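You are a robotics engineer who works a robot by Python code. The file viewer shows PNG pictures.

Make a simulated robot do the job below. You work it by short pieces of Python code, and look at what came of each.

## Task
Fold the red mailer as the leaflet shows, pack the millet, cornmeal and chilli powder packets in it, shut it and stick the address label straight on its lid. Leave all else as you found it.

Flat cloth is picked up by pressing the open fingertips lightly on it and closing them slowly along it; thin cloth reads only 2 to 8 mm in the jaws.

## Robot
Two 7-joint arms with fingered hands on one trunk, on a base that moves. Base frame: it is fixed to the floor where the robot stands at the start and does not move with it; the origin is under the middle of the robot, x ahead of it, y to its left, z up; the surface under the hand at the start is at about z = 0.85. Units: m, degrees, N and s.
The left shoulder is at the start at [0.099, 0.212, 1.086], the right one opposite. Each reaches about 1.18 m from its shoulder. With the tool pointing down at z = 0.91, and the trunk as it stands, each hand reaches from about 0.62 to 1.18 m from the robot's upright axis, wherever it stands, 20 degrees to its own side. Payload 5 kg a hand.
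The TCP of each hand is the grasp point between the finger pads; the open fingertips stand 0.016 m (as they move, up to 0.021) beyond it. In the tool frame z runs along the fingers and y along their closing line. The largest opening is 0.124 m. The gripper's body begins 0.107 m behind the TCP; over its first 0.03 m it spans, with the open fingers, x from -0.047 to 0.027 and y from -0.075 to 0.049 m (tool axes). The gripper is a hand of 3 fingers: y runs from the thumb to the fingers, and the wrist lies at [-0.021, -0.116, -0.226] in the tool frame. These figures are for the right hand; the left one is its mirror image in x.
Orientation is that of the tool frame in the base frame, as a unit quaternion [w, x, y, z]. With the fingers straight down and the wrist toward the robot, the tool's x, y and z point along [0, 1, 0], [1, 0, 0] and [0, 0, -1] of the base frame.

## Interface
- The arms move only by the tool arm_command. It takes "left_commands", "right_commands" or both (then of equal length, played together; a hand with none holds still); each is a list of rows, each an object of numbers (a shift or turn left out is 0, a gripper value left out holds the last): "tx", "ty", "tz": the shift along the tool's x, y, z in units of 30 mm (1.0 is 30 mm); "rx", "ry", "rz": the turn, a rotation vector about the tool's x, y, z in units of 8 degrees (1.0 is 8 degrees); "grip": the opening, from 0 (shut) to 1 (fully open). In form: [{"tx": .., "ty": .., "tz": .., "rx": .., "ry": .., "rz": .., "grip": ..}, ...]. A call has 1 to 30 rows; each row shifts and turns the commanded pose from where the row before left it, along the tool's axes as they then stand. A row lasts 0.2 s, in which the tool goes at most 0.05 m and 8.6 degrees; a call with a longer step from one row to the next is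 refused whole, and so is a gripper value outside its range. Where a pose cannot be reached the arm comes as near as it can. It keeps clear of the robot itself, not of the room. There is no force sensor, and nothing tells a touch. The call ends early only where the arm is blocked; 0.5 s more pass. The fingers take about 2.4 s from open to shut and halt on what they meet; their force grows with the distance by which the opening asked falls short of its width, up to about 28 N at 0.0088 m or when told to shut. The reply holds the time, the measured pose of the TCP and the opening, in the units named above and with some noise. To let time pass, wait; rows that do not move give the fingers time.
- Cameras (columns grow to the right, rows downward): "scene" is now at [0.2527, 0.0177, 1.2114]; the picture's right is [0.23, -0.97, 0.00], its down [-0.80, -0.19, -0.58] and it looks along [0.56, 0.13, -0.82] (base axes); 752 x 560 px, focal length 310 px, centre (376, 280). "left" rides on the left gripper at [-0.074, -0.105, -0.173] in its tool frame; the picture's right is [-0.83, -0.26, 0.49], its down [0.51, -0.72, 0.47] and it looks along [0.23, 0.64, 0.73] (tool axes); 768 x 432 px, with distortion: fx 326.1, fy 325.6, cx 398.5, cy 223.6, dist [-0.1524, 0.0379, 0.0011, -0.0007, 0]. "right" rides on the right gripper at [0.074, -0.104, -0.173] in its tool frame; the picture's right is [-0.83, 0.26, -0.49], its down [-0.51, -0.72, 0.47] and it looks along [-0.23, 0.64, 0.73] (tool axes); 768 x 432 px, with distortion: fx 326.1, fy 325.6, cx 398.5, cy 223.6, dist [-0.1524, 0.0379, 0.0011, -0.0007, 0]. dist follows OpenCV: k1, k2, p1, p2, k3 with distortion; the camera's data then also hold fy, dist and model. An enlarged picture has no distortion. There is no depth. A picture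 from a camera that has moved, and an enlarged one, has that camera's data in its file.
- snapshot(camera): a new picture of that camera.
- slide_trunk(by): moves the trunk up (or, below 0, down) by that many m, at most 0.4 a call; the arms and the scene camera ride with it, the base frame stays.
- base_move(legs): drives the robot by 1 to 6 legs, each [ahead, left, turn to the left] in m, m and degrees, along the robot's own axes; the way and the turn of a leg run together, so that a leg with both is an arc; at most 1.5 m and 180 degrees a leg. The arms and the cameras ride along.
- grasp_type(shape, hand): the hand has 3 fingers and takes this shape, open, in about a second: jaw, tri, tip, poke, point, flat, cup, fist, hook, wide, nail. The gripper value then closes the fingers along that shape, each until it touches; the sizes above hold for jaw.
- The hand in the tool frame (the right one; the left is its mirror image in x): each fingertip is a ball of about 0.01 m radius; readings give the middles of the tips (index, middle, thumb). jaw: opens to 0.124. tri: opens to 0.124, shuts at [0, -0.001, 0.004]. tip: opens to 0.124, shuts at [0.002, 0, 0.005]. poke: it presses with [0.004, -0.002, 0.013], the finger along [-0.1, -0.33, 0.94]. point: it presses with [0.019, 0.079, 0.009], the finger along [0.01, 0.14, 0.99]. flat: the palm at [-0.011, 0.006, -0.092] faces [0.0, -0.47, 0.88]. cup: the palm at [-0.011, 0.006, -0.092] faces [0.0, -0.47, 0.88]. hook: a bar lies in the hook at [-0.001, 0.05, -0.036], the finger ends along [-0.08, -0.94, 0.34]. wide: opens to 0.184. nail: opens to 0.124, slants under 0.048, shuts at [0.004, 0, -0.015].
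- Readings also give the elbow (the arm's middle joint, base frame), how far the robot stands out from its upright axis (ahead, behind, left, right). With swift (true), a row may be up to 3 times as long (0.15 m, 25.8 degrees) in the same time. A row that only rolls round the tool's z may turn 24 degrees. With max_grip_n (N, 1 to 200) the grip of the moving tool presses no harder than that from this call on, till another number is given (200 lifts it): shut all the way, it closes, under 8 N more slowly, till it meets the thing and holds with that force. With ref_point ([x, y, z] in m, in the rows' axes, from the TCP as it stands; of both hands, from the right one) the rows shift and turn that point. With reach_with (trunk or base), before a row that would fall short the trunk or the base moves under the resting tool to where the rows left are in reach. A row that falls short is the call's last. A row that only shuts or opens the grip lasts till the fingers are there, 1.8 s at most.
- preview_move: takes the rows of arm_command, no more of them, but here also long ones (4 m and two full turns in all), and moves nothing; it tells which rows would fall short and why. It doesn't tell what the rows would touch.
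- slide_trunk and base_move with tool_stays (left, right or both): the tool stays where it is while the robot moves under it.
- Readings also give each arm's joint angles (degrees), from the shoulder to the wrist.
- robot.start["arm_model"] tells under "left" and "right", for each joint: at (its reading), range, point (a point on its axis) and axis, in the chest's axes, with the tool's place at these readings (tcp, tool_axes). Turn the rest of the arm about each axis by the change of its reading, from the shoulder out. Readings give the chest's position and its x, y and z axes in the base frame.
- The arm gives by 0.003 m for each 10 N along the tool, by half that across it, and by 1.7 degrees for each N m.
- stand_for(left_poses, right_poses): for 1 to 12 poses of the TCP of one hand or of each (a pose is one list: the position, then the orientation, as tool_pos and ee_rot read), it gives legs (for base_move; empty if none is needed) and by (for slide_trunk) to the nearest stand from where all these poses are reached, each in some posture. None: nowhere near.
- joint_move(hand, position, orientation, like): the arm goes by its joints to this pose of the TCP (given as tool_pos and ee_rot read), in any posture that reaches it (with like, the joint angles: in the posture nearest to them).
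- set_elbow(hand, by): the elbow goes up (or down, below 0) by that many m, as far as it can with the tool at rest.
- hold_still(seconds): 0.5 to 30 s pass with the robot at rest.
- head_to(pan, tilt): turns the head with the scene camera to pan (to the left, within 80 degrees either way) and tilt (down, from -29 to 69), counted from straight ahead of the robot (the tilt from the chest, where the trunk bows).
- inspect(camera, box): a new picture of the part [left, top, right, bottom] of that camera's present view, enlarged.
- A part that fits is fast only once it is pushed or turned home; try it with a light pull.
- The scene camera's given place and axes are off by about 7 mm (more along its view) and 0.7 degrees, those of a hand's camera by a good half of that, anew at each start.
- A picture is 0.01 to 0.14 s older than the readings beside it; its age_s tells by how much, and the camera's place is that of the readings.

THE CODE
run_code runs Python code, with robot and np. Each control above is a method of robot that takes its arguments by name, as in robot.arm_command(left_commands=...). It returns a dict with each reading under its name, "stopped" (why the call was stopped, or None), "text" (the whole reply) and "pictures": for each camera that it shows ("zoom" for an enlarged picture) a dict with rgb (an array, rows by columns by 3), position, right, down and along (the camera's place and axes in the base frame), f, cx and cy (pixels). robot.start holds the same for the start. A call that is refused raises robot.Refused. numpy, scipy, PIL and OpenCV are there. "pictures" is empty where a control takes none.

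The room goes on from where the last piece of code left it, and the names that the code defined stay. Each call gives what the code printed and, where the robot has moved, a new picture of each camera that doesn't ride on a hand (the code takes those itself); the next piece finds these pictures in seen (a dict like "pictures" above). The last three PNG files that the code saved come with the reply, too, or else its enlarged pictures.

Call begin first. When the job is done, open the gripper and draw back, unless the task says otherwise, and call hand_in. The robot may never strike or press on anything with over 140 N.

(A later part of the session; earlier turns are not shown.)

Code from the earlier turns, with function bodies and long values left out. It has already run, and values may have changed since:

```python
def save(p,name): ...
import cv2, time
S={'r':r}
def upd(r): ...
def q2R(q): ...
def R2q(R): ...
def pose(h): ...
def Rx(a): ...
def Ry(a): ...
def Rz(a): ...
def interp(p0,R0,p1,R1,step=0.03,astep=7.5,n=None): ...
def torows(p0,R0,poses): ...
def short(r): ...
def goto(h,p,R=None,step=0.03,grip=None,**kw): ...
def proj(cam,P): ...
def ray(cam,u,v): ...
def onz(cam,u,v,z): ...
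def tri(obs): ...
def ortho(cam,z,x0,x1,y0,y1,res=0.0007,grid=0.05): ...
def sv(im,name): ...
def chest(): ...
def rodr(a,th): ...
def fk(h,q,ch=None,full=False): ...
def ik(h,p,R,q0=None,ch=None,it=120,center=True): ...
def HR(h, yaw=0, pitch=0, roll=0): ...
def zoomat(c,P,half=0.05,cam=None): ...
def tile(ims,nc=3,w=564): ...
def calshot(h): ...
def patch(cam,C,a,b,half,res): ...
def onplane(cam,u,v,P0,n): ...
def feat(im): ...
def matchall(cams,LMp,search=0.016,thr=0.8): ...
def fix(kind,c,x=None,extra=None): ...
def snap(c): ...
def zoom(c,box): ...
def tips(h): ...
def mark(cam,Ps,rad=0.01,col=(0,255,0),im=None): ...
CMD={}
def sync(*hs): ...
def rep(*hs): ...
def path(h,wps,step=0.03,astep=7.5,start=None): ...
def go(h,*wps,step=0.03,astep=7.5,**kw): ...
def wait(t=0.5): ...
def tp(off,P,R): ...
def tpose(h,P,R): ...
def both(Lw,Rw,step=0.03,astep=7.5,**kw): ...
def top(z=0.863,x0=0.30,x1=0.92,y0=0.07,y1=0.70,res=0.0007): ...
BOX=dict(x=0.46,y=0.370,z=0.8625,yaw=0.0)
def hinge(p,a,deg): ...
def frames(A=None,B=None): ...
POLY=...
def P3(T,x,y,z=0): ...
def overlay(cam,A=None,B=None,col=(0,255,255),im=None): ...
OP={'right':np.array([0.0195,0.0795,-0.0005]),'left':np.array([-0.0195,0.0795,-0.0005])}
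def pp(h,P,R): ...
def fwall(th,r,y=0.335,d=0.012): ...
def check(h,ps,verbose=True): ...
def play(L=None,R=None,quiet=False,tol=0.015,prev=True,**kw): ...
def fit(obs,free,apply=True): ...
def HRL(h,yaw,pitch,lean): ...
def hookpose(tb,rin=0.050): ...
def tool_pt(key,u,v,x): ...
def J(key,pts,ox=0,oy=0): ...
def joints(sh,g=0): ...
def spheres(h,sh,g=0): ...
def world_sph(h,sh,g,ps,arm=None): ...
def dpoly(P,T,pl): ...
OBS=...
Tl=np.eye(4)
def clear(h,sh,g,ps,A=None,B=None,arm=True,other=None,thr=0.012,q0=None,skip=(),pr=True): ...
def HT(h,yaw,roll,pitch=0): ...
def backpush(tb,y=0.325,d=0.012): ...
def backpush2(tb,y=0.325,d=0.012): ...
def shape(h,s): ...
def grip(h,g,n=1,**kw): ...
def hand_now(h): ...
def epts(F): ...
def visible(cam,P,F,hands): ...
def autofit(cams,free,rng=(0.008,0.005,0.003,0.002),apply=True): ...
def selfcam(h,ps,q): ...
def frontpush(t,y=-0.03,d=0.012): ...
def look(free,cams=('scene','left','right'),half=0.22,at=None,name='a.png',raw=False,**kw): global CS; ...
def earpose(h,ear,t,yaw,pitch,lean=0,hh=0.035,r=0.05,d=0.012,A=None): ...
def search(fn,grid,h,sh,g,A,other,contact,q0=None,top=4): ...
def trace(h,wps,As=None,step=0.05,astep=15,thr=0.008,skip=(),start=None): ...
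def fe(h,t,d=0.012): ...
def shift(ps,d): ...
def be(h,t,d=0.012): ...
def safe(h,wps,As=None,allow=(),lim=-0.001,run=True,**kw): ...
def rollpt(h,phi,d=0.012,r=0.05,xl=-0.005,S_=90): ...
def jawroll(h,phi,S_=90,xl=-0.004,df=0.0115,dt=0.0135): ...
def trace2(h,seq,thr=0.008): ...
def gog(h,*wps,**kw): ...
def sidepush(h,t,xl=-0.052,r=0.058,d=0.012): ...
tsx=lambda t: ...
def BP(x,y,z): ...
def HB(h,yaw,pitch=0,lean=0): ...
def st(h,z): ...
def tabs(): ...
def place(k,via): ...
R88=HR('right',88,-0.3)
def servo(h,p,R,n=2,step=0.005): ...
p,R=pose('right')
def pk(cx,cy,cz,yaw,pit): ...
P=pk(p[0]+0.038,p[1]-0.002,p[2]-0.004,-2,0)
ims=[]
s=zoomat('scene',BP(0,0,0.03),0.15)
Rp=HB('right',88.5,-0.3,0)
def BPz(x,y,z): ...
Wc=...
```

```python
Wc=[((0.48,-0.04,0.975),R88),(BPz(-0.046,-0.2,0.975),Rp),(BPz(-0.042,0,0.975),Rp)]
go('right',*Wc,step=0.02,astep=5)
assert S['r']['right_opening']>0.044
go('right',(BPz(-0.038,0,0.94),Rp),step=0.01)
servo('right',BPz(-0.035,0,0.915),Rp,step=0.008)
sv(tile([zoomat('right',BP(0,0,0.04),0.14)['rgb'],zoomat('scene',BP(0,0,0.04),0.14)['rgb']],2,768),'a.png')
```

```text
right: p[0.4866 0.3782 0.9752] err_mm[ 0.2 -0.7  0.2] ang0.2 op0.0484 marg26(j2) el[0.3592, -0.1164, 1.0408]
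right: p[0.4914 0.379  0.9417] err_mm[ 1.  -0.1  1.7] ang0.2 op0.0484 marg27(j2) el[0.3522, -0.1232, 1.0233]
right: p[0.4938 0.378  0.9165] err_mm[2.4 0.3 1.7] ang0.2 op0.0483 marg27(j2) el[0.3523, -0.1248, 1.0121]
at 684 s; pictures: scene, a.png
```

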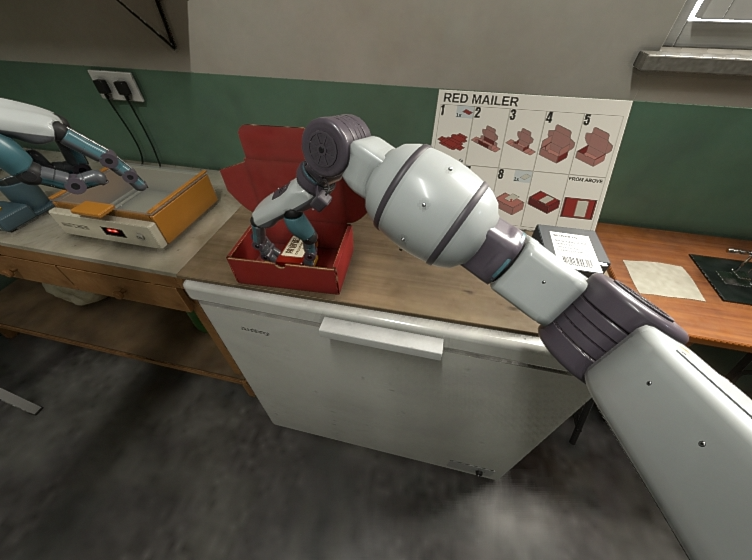

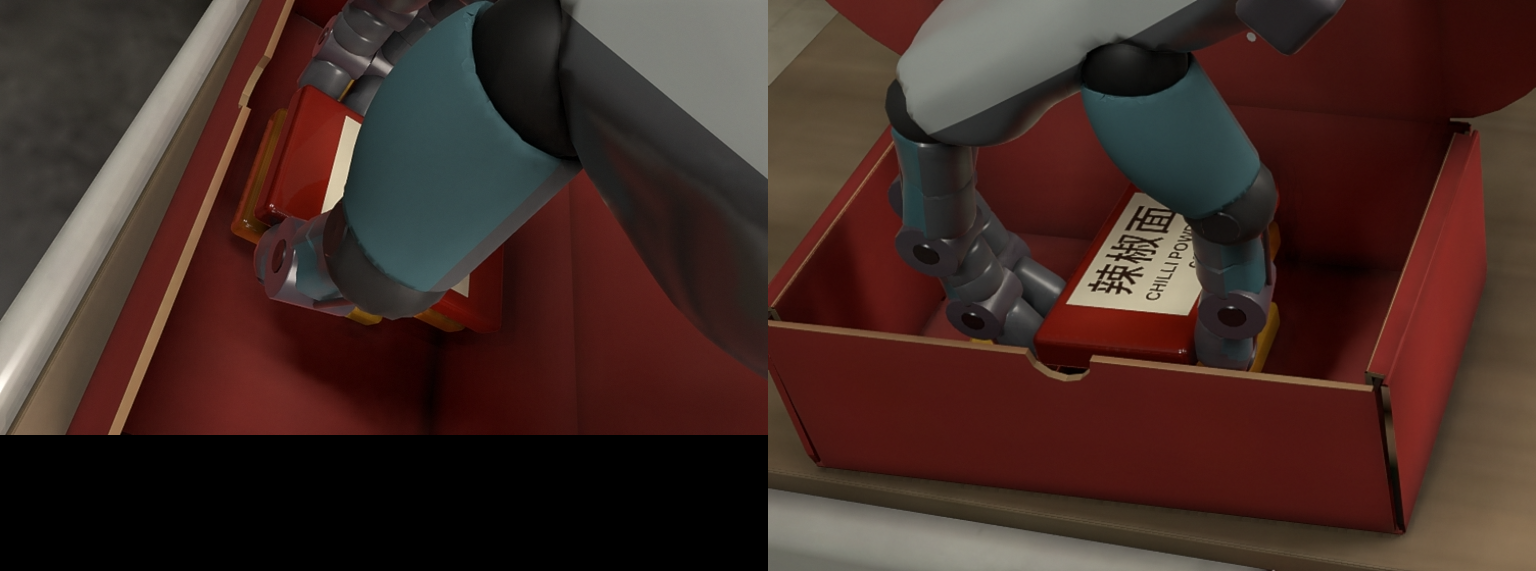

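```python
servo('right',BPz(-0.034,0.001,0.9025),Rp,n=1,step=0.004)
for g in (0.45,0.52,0.62): grip('right',g,2)
safe('right',[(BPz(-0.036,0,0.99),Rp),(BPz(-0.05,-0.22,1.0),Rp)],step=0.02,lim=-0.003)
look(['x','y','yaw','lid'],cams=('scene','right'),half=0.16,raw=True)
```

```text
right: p[0.4928 0.3808 0.9008] err_mm[0.8 0.8 0. ] ang0.2 op0.0483 marg27(j2) el[0.3505, -0.1237, 1.0032]
trace right: marg29.0 ep0 cam0.022 
right: p[0.4941 0.1589 1.    ] err_mm[2.9 0.1 0. ] ang0.1 op0.0757 marg30(j6) el[0.3209, -0.2967, 1.0284]
x=0.5281 y=0.3817 yaw=3.3(±0.1) lid=4.5(±0.2) n 601 med 0.2
at 692 s; pictures: scene, a.png
```

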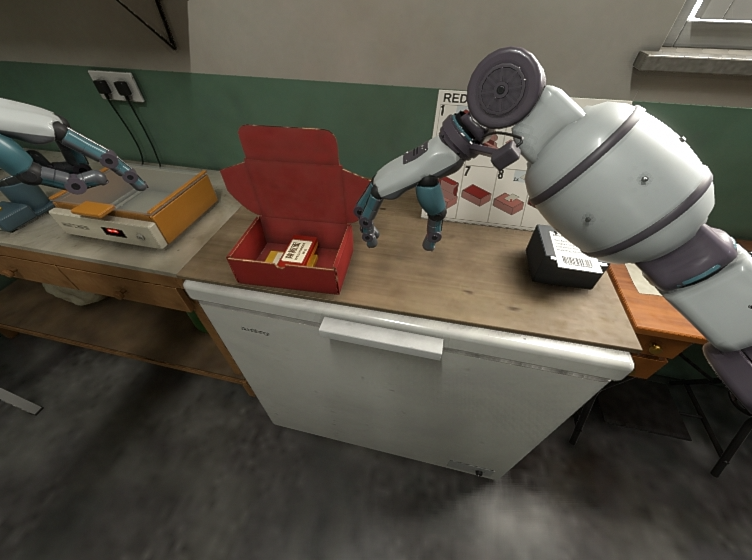

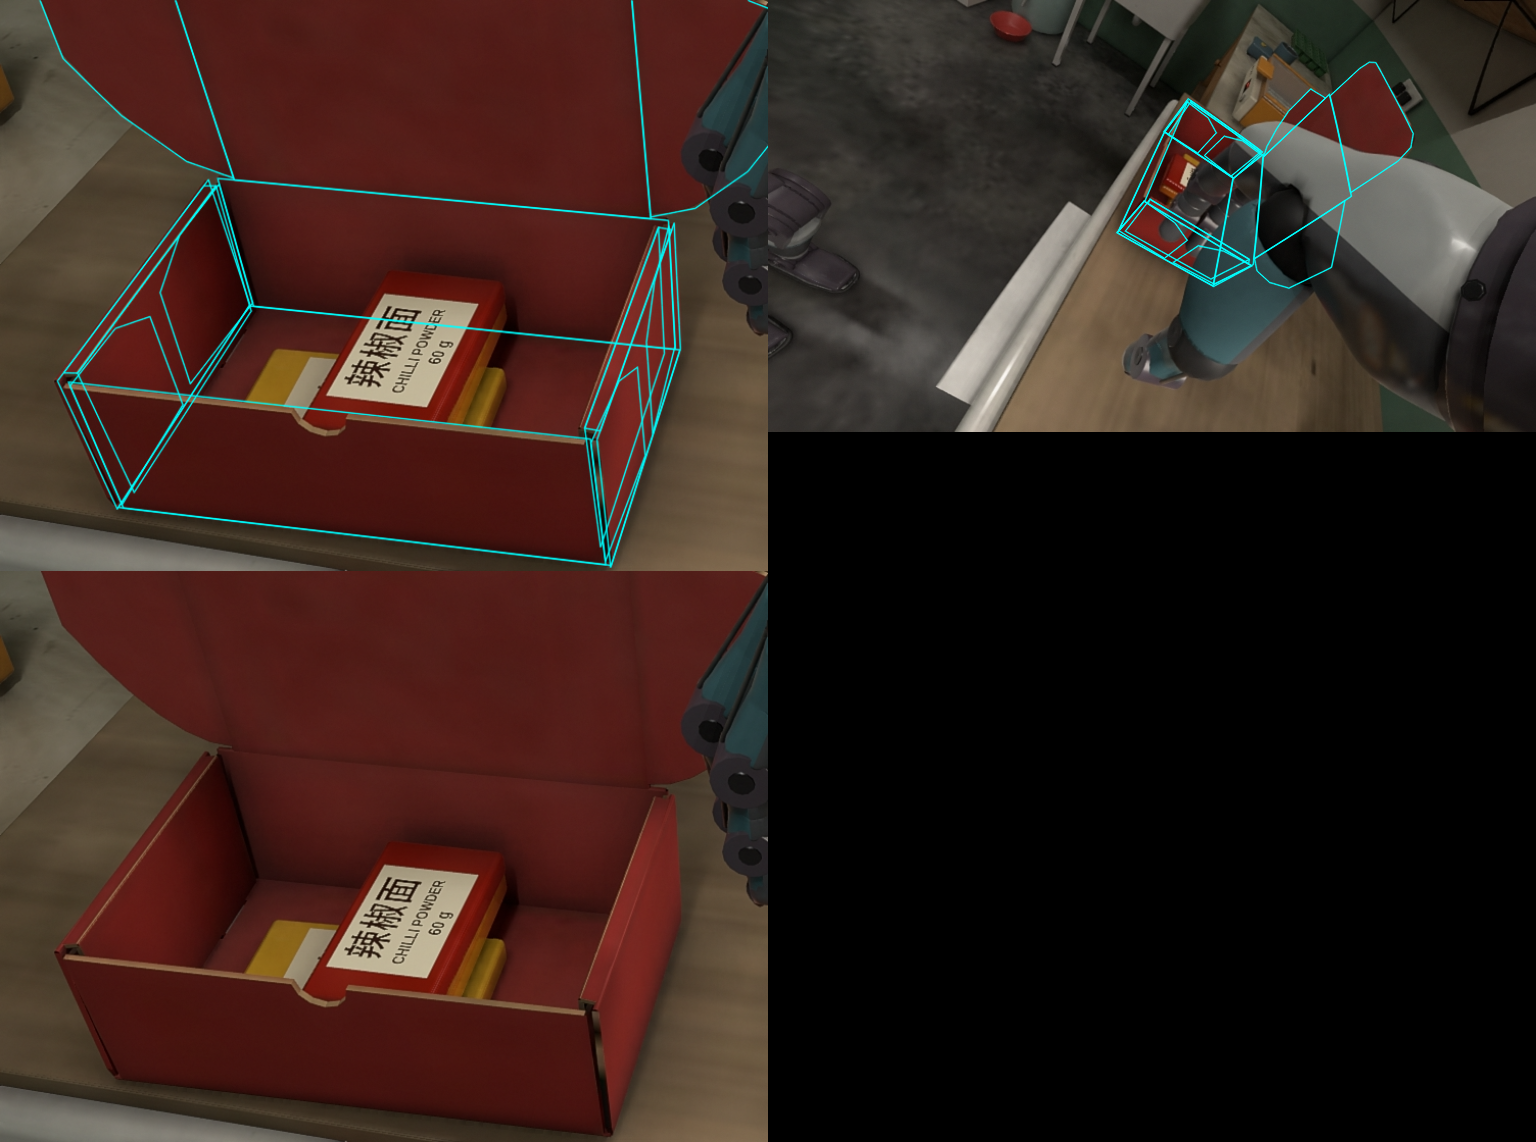

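```python
for yaw in (30,60,80):
  for lean in (0,-15,-25):
    R=HRL('right',yaw,0,lean); ps=tp([0,0,0.005],(0.56,0.05,0.873),R)
    res,s=clear('right','jaw',0,ps,pr=False); print(yaw,lean,s['ep'],s['marg'],round(selfcam('right',ps,s['q']),3),{k:round(v,3) for k,v in res.items()})
s=snap('scene');a=ortho(s,0.861,0.36,0.56,-0.40,0.72,0.0008,0.02)
s0=robot.start['pictures']['scene']
sv(tile([zoomat('scene',(0.96,0.2,0.86),0.15)['rgb'],s0['rgb']],2,768),'b.png')
sv(a,'a.png')
```

```text
30 0 0.0 33.0 0.039 {('table', 'itip'): np.float64(0.001), ('table', 'idip'): np.float64(0.01), ('table', 'mtip'): np.float64(0.003), ('table', 'mdip'): np.float64(0.011), ('table', 'ttip'): np.float64(0.003), ('freezer', 'itip'): np.float64(0.01), ('freezer', 'ttip'): np.float64(0.012)}
30 -15 0.0 36.0 0.037 {('table', 'itip'): np.float64(0.001), ('table', 'idip'): np.float64(0.009), ('table', 'mtip'): np.float64(0.001), ('table', 'm2'): np.float64(0.009), ('table', 'mdip'): np.float64(0.006), ('table', 'ttip'): np.float64(0.004), ('freezer', 'itip'): np.float64(0.01), ('freezer', 'mtip'): np.float64(0.01)}
30 -25 0.0 33.0 0.038 {('table', 'itip'): np.float64(0.001), ('table', 'i2'): np.float64(0.012), ('table', 'idip'): np.float64(0.007), ('table', 'mtip'): np.float64(-0.001), ('table', 'm2'): np.float64(0.004), ('table', 'mdip'): np.float64(0.003), ('table', 'ttip'): np.float64(0.005), ('freezer', 'itip'): np.float64(0.01), ('freezer', 'mtip'): np.float64(0.008), ('freezer', 'mdip'): np.float64(0.012)}
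60 0 0.0 40.0 0.034 {('table', 'itip'): np.float64(0.001), ('table', 'idip'): np.float64(0.01), ('table', 'mtip'): np.float64(0.003), ('table', 'mdip'): np.float64(0.011), ('table', 'ttip'): np.float64(0.003), ('freezer', 'itip'): np.float64(0.01), ('freezer', 'ttip'): np.float64(0.012)}
60 -15 0.0 39.0 0.034 {('table', 'itip'): np.float64(0.003), ('table', 'idip'): np.float64(0.01), ('table', 'mtip'): np.float64(-0.001), ('table', 'm2'): np.float64(0.01), ('table', 'mdip'): np.float64(0.006), ('table', 'ttip'): np.float64(0.003), ('freezer', 'itip'): np.float64(0.012), ('freezer', 'mtip'): np.float64(0.008)}
60 -25 0.0 34.0 0.021 {('table', 'itip'): np.float64(0.003), ('table', 'idip'): np.float64(0.01), ('table', 'mtip'): np.float64(-0.003), ('table', 'm2'): np.float64(0.005), ('table', 'mdip'): np.float64(0.002), ('table', 'ttip'): np.float64(0.004), ('freezer', 'mtip'): np.float64(0.006), ('freezer', 'mdip'): np.float64(0.011)}
80 0 0.0 42.0 0.017 {('table', 'itip'): np.float64(0.001), ('table', 'idip'): np.float64(0.01), ('table', 'mtip'): np.float64(0.003), ('table', 'mdip'): np.float64(0.011), ('table', 'ttip'): np.float64(0.003), ('freezer', 'itip'): np.float64(0.01), ('freezer', 'ttip'): np.float64(0.012)}
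80 -15 0.0 35.0 0.018 {('table', 'itip'): np.float64(0.003), ('table', 'idip'): np.float64(0.011), ('table', 'mtip'): np.float64(-0.001), ('table', 'm2'): np.float64(0.011), ('table', 'mdip'): np.float64(0.006), ('table', 'ttip'): np.float64(0.003), ('freezer', 'mtip'): np.float64(0.008), ('freezer', 'ttip'): np.float64(0.012)}
80 -25 0.0 30.0 0.011 {('table', 'itip'): np.float64(0.005), ('table', 'mtip'): np.float64(-0.003), ('table', 'm2'): np.float64(0.007), ('table', 'mdip'): np.float64(0.003), ('table', 'ttip'): np.float64(0.003), ('freezer', 'mtip'): np.float64(0.006), ('freezer', 'mdip'): np.float64(0.012), ('freezer', 'ttip'): np.float64(0.012)}
at 692 s; pictures: b.png, a.png
```

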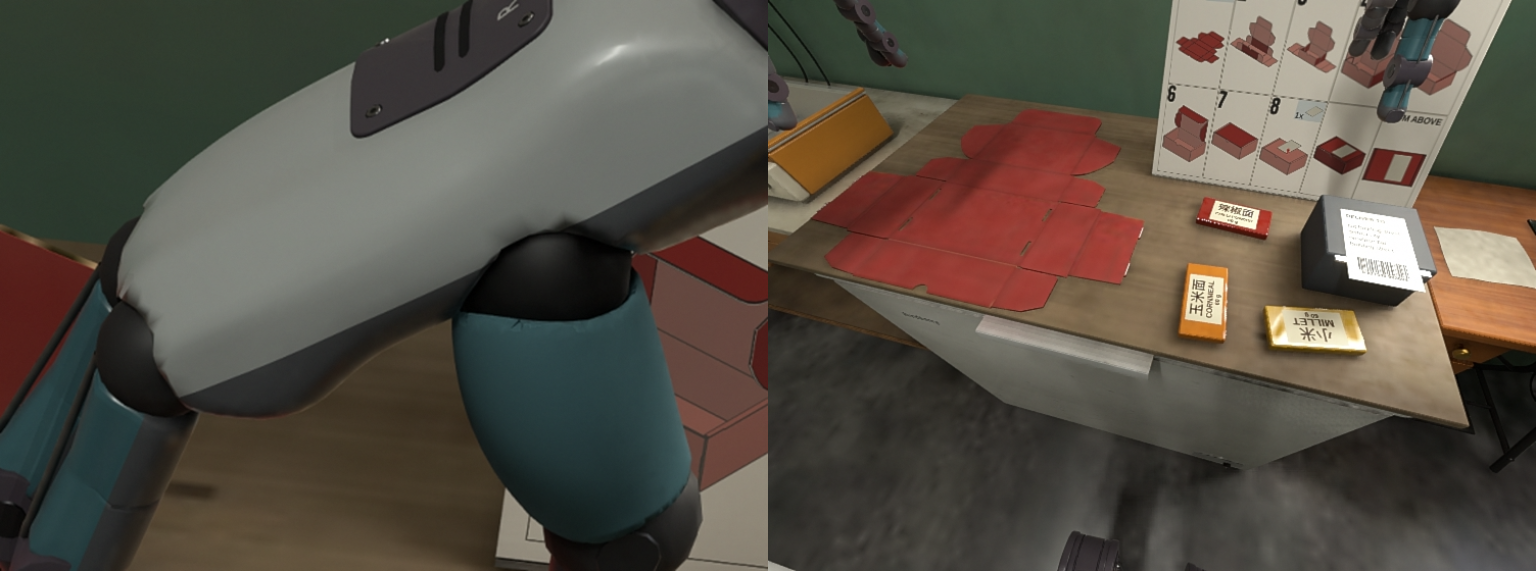

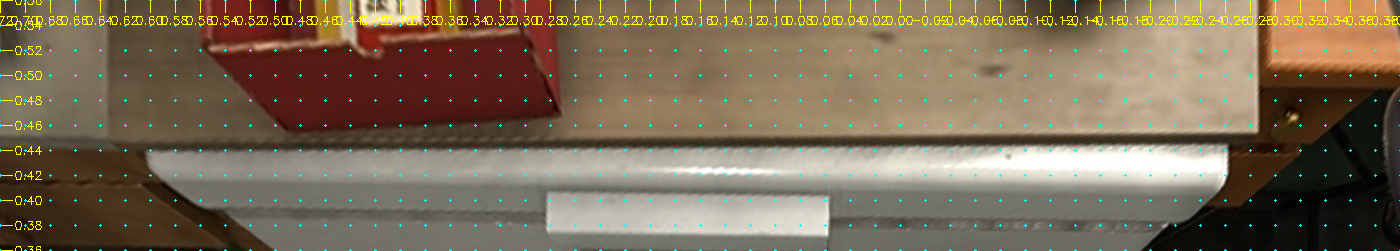

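```python
Rd=HRL('right',40,0,-12)
grip('right',0,2,max_grip_n=200)
ps=tp([0,0,0.005],(0.58,0.08,0.874),Rd)
safe('right',[(ps[0]+[0,0,0.08],Rd),(ps[0]+[0,0,0.008],Rd)])
for dz in (0.0,-0.004,-0.008): go('right',(ps[0]+[0,0,dz],Rd),step=0.004)
print(tips('right'))
go('right',(ps[0]+[-0.02,0,-0.008],Rd),step=0.004)
print(tips('right'))
def edge():
    s=snap('scene');sv(ortho(s,0.861,0.36,0.62,-0.34,0.68,0.0007,0.05),'a.png')
edge()
```

```text
trace right: marg37.0 ep0 cam0.028 
right: p[0.5817 0.0791 0.8883] err_mm[ 0.7 -0.9  1.4] ang0.1 op0.0 marg36(j6) el[0.2896, -0.3416, 1.0027]
right: p[0.5823 0.0793 0.8796] err_mm[ 1.3 -0.7  0.7] ang0.1 op0.0 marg36(j6) el[0.2865, -0.3406, 0.9969]
right: p[0.5828 0.0802 0.8767] err_mm[1.8 0.2 1.8] ang0.1 op0.0 marg36(j6) el[0.2851, -0.3437, 0.9967]
right: p[0.583  0.0803 0.8764] err_mm[2.  0.3 5.5] ang0.3 op0.0 marg37(j6) el[0.2831, -0.3423, 0.9975]
[[0.58038078 0.08798438 0.87316891]
 [0.59310395 0.06964222 0.87051255]
 [0.57883109 0.07608888 0.87553014]]
right: p[0.5638 0.0793 0.878 ] err_mm[ 2.8 -0.7  7.1] ang0.4 op0.0 marg37(j6) el[0.2788, -0.3523, 0.9944]
[[0.56297723 0.08790922 0.87481498]
 [0.57388091 0.0686083  0.8721346 ]
 [0.55961798 0.07510488 0.8771159 ]]
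at 701 s; pictures: scene, a.png
```

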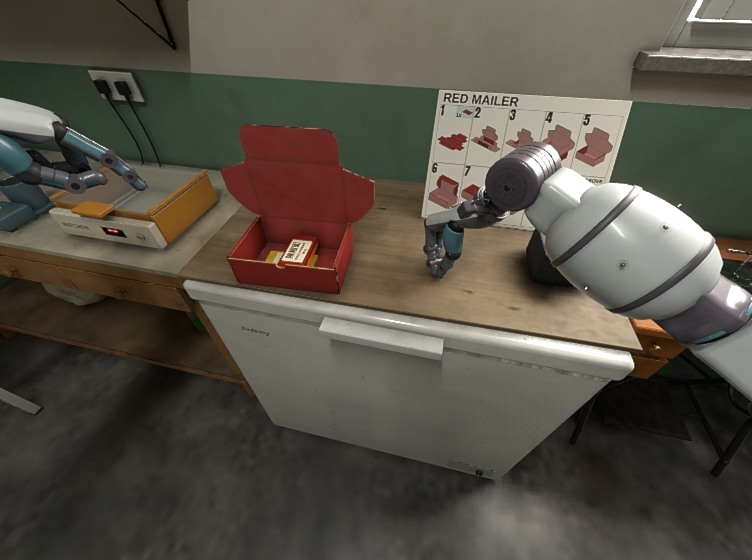

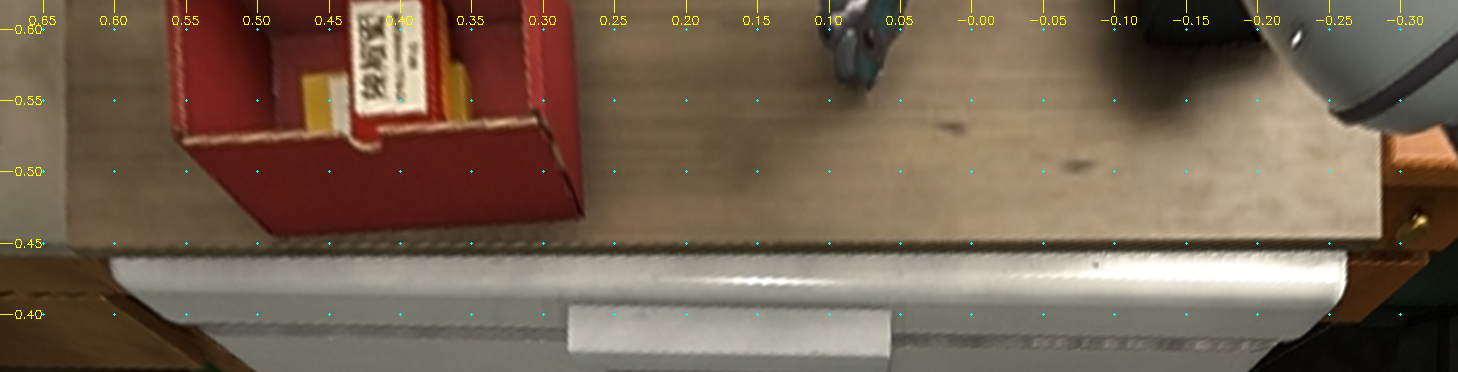

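```python
go('right',(ps[0]+[-0.02,0,0.02],Rd),((0.50,-0.02,1.02),HR('right',25,0)),step=0.02)
s=snap('scene')
Z=[zoomat('scene',(0.96,0.2,0.86),0.12),zoomat('scene',(0.47,0.63,0.86),0.1),zoomat('scene',(0.47,-0.28,0.86),0.1),snap('left')]
sv(tile([z['rgb'] for z in Z],2,768),'a.png')
s0=fix('scene',robot.start['pictures']['scene']) if 'fix' in globals() else s0
sv(np.vstack([ortho(s0,0.861,0.36,1.05,-0.40,0.72,0.001,0.05),ortho(s,0.861,0.36,1.05,-0.40,0.72,0.001,0.05)]),'b.png')
```

```text
right: p[ 0.5017 -0.0201  1.0205] err_mm[ 1.7 -0.1  0.5] ang0.2 op0.0 marg22(j4) el[0.2312, -0.4475, 1.0528]
at 704 s; pictures: scene, a.png, b.png
```

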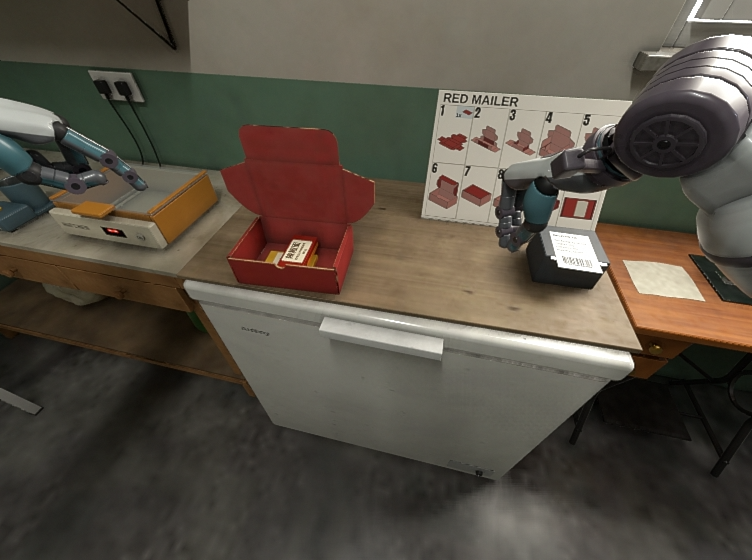

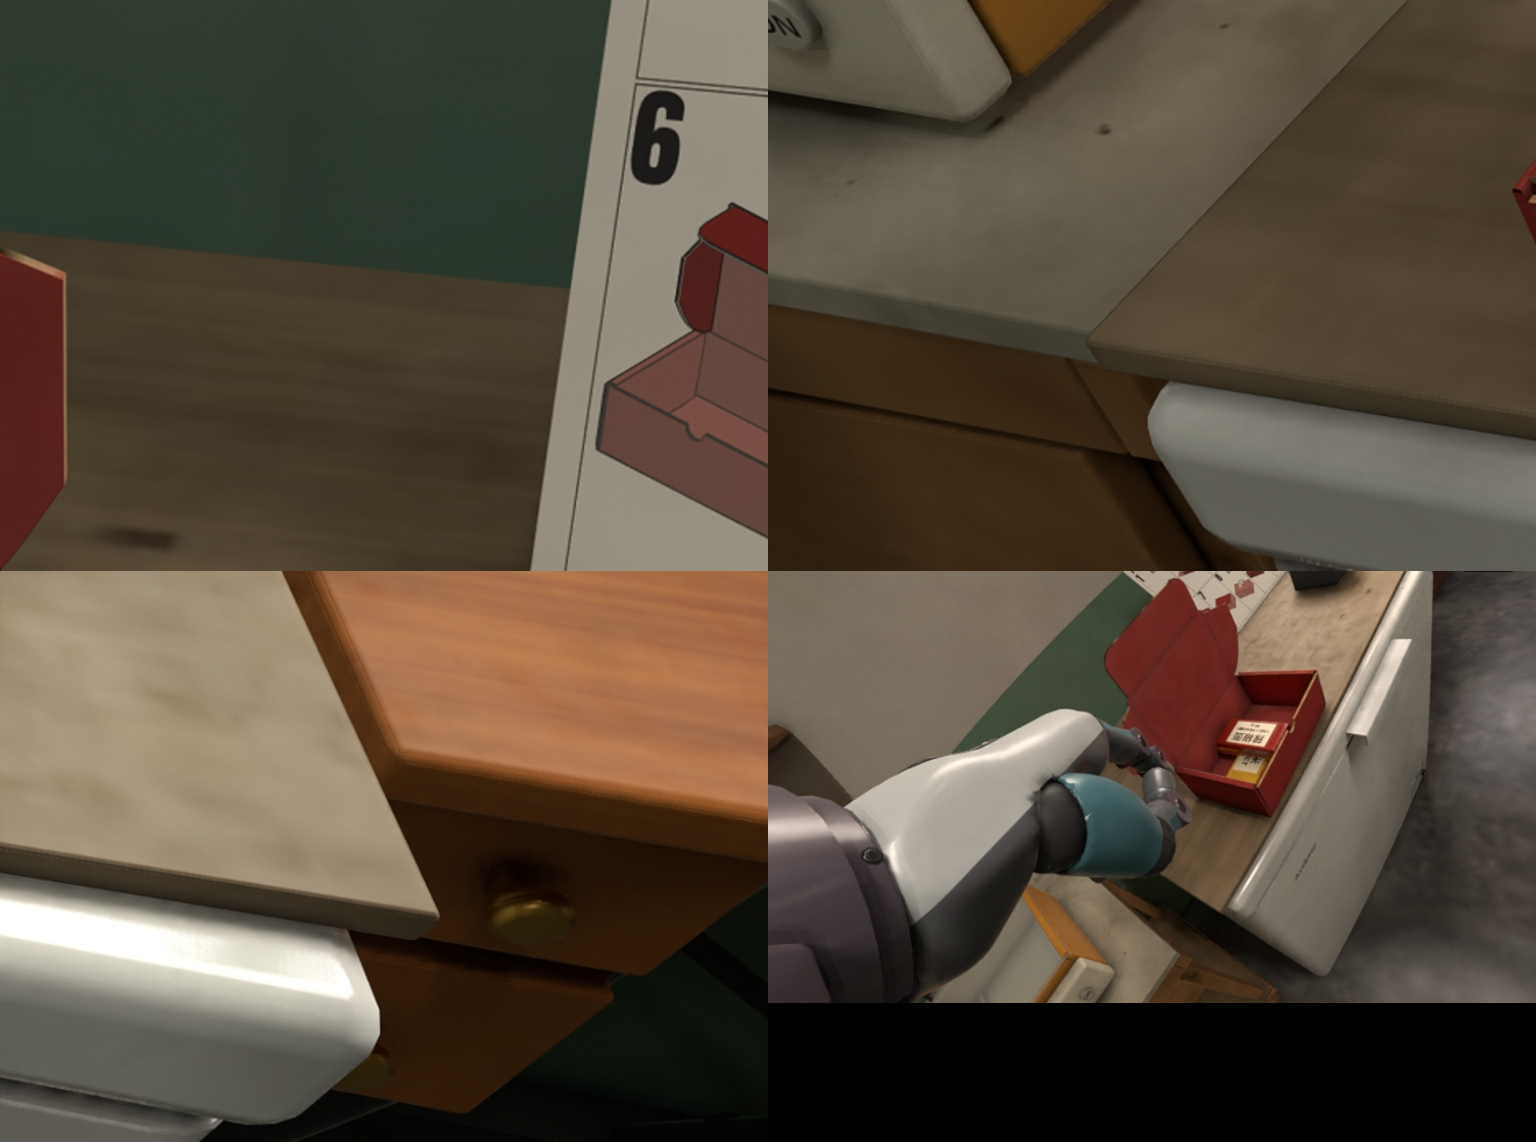

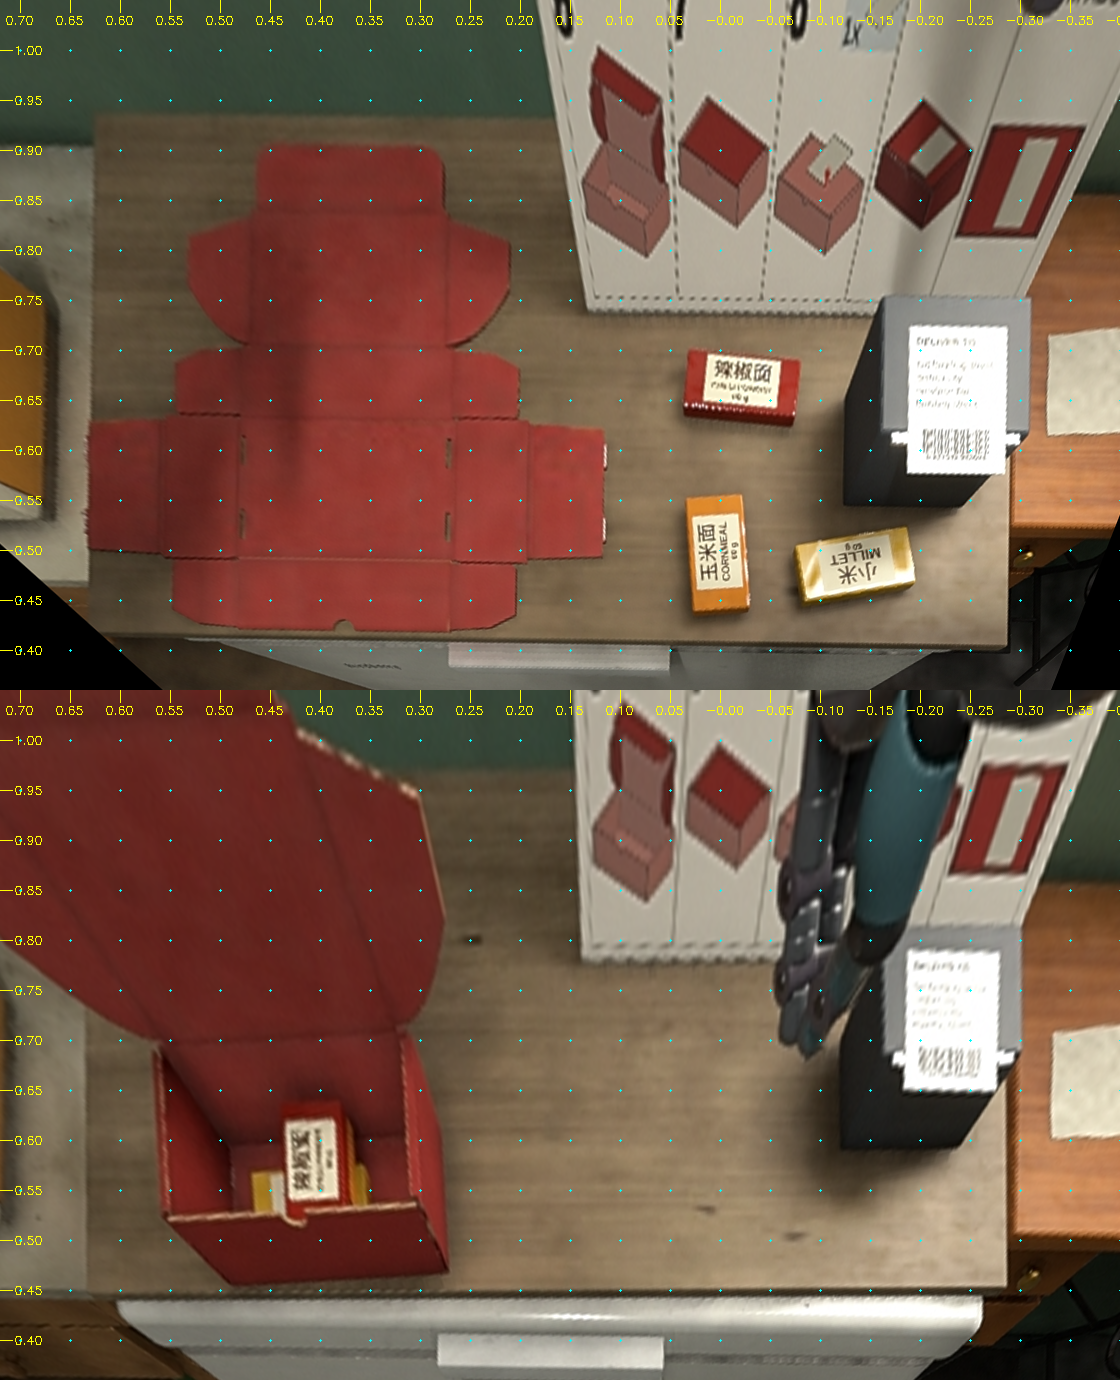

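```python
safe('right',[((0.42,-0.15,1.03),HR('right',25,0)),((0.40,-0.34,1.0),HR('right',10,0))],allow=('sew',))
cR=snap('right');cL=snap('left');s=snap('scene')
zR=zoomat('right',(0.46,-0.29,0.84),0.14);zL=zoomat('left',(0.46,0.65,0.83),0.16)
sv(tile([cR['rgb'],cL['rgb'],zR['rgb'],zL['rgb']],2,768),'a.png')
```

```text
trace right: marg12.0 ep0 cam0.036 
right: p[ 0.4024 -0.3408  1.0002] err_mm[ 2.4 -0.8  0.2] ang0.4 op0.0 marg16(j4) el[-0.0933, -0.6, 1.2119]
at 707 s; pictures: scene, a.png
```

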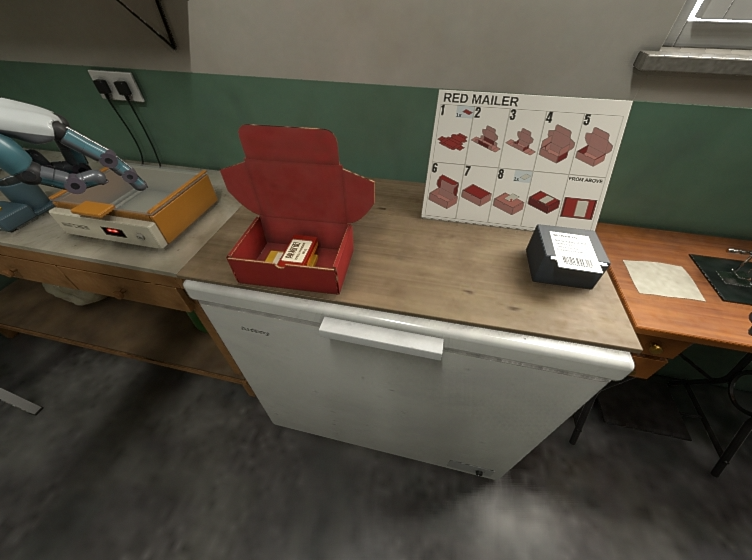

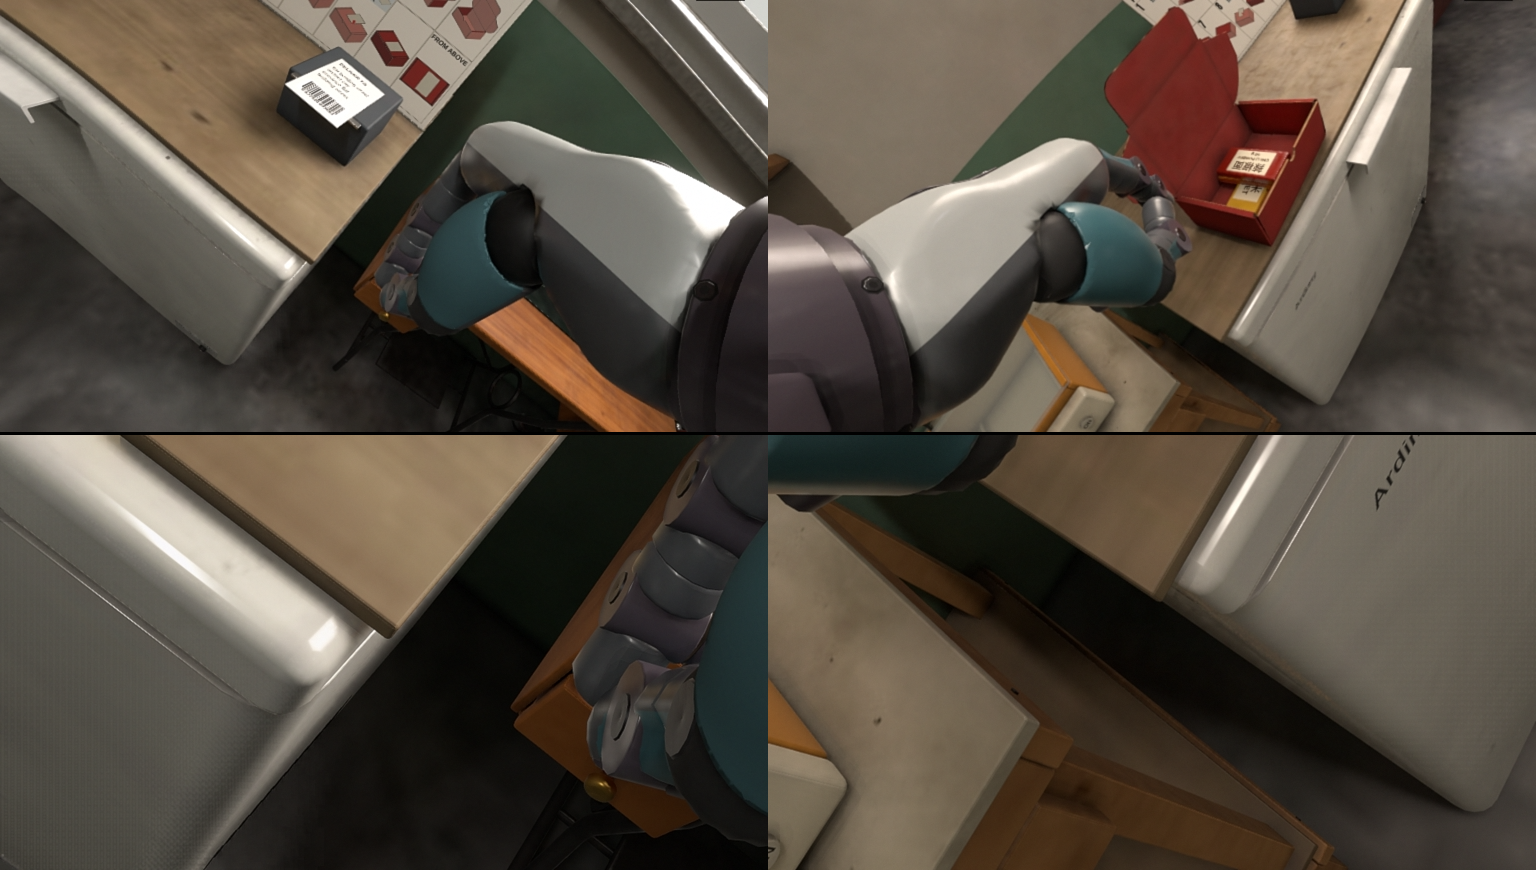

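```python
g=lambda im:(255*(im/255.)**0.45).astype(np.uint8)
a=ortho(cR,0.0,0.6,1.3,-0.9,-0.2,0.001,0.05);b=ortho(cL,0.0,0.6,1.3,0.5,1.2,0.001,0.05)
sv(np.hstack([g(a),g(b)]),'a.png')
sv(tile([g(zR['rgb']),g(zL['rgb'])],2,768),'b.png')
print(onz(zR,(450,145),0),onz(zR,(545,210),0))
print(onz(zR,(392,197),0.861),onz(zL,(390,155),0.861))
```

```text
Traceback (most recent call last):
  File "code104", line 5, in <module>
    print(onz(zR,(450,145),0),onz(zR,(545,210),0))
          ~~~^^^^^^^^^^^^^^^^
TypeError: onz() missing 1 required positional argument: 'z'
at 707 s; pictures: a.png, b.png
```

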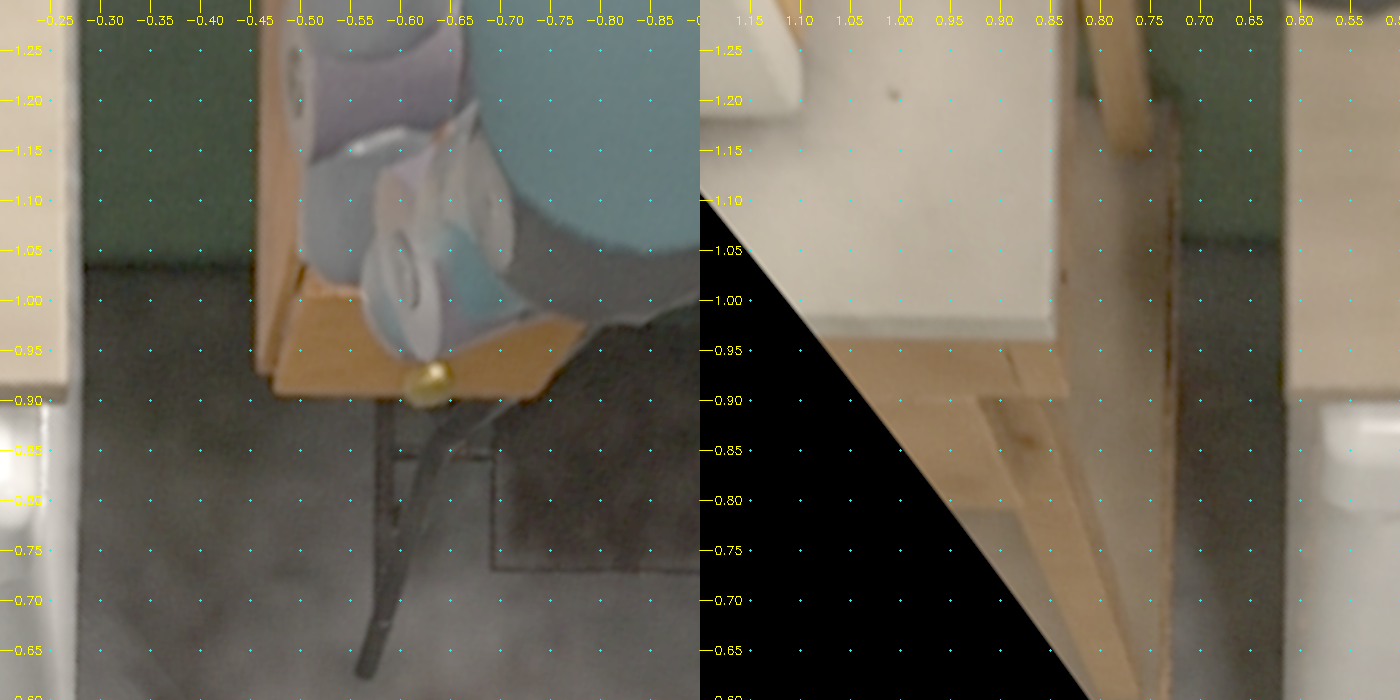

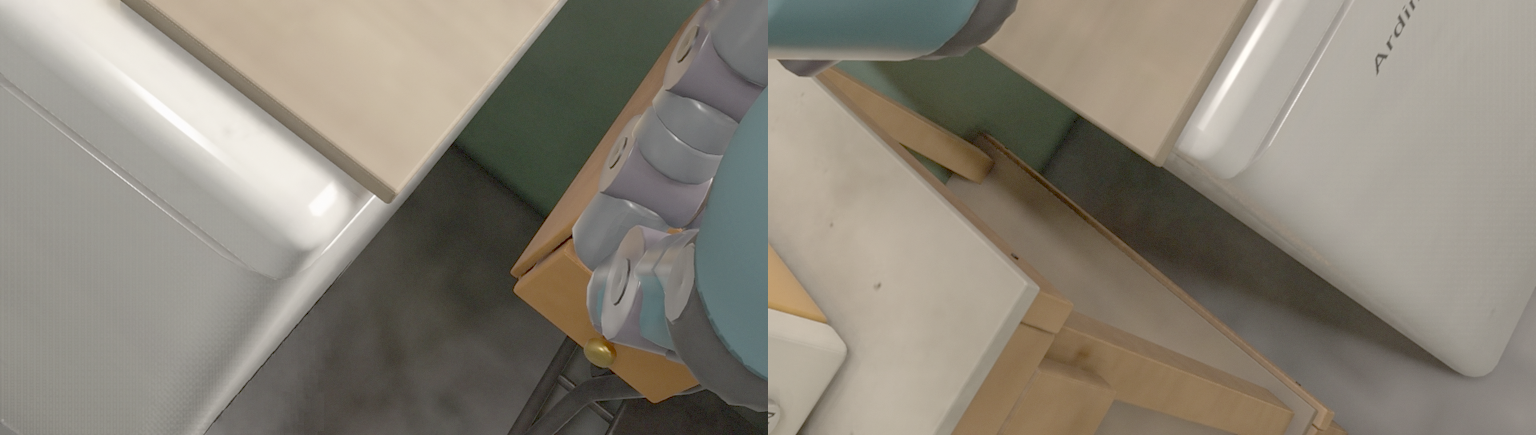

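```python
OBS['wall']=([1.035,-2,0],[1.3,2,2]); OBS['bench']=([0.5,0.70,0.5],[1.0,2,0.80]); OBS['sew']=([0.55,-1.3,0.5],[1.0,-0.36,0.80])
Tl[0,3]+=0.043
r=upd(robot.base_move(legs=[[0.0,0.29,0]]));print(r['text'][:700]);wait(1);sync()
upd(robot.head_to(pan=0,tilt=42));sync()
look(['x','y','yaw','lid'],cams=('scene','left','right'))
print(POLY['WR'],POLY['tuck'],POLY['lid'],OP)
```

```text
time: 710.3
left_tool_pos: [0.3792, 0.9227, 1.0804]
left_ee_rot: [0.042, 0.887, 0.459, 0.019]
left_opening: 0.0002
left_shape: point
left_fingertips: [[-0.0187, 0.0778, 0.0], [0.014, -0.0078, -0.0704], [-0.0236, 0.0366, -0.0332]]
left_joint angles: [77.6, 106.1, -41.8, 111.1, 123.4, -53.9, -32.0]
left_elbow: [-0.1591, 1.0603, 1.2768]
right_tool_pos: [0.4016, -0.05, 1.0021]
right_ee_rot: [0.001, 0.641, 0.768, 0.001]
right_opening: 0.0
right_shape: jaw
right_fingertips: [[0.0067, 0.0054, 0.0033], [-0.0153, 0.0016, 0.0037], [-0.0007, -0.0057, 0.0017]]
right_joint angles: [79.6, 95.4, -44.2, 127.9, 78.6, -57.7, 28.5]
right_elbow: [-0.0948, -0.3131, 1.2128]
trunk travel left (down, up): [-0.376, 
x=0.5279 y=0.3823 yaw=3.3(±0.0) lid=3.0(±0.2) n 932 med 0.27
[(0.143, -0.0975), (0.15, -0.118), (0.172, -0.142), (0.199, -0.1595), (0.247, -0.1595), (0.268, -0.0975)] [(0.275, -0.0925), (0.322, -0.0925), (0.335, -0.087), (0.341, -0.074), (0.341, 0.074), (0.335, 0.087), (0.322, 0.0925), (0.275, 0.0925)] [(0.142, -0.0975), (0.275, -0.0975), (0.275, 0.0975), (0.142, 0.0975)] {'right': array([ 0.0195,  0.0795, -0.0005]), 'left': array([-0.0195,  0.0795, -0.0005])}
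at 712 s; pictures: scene, a.png
```

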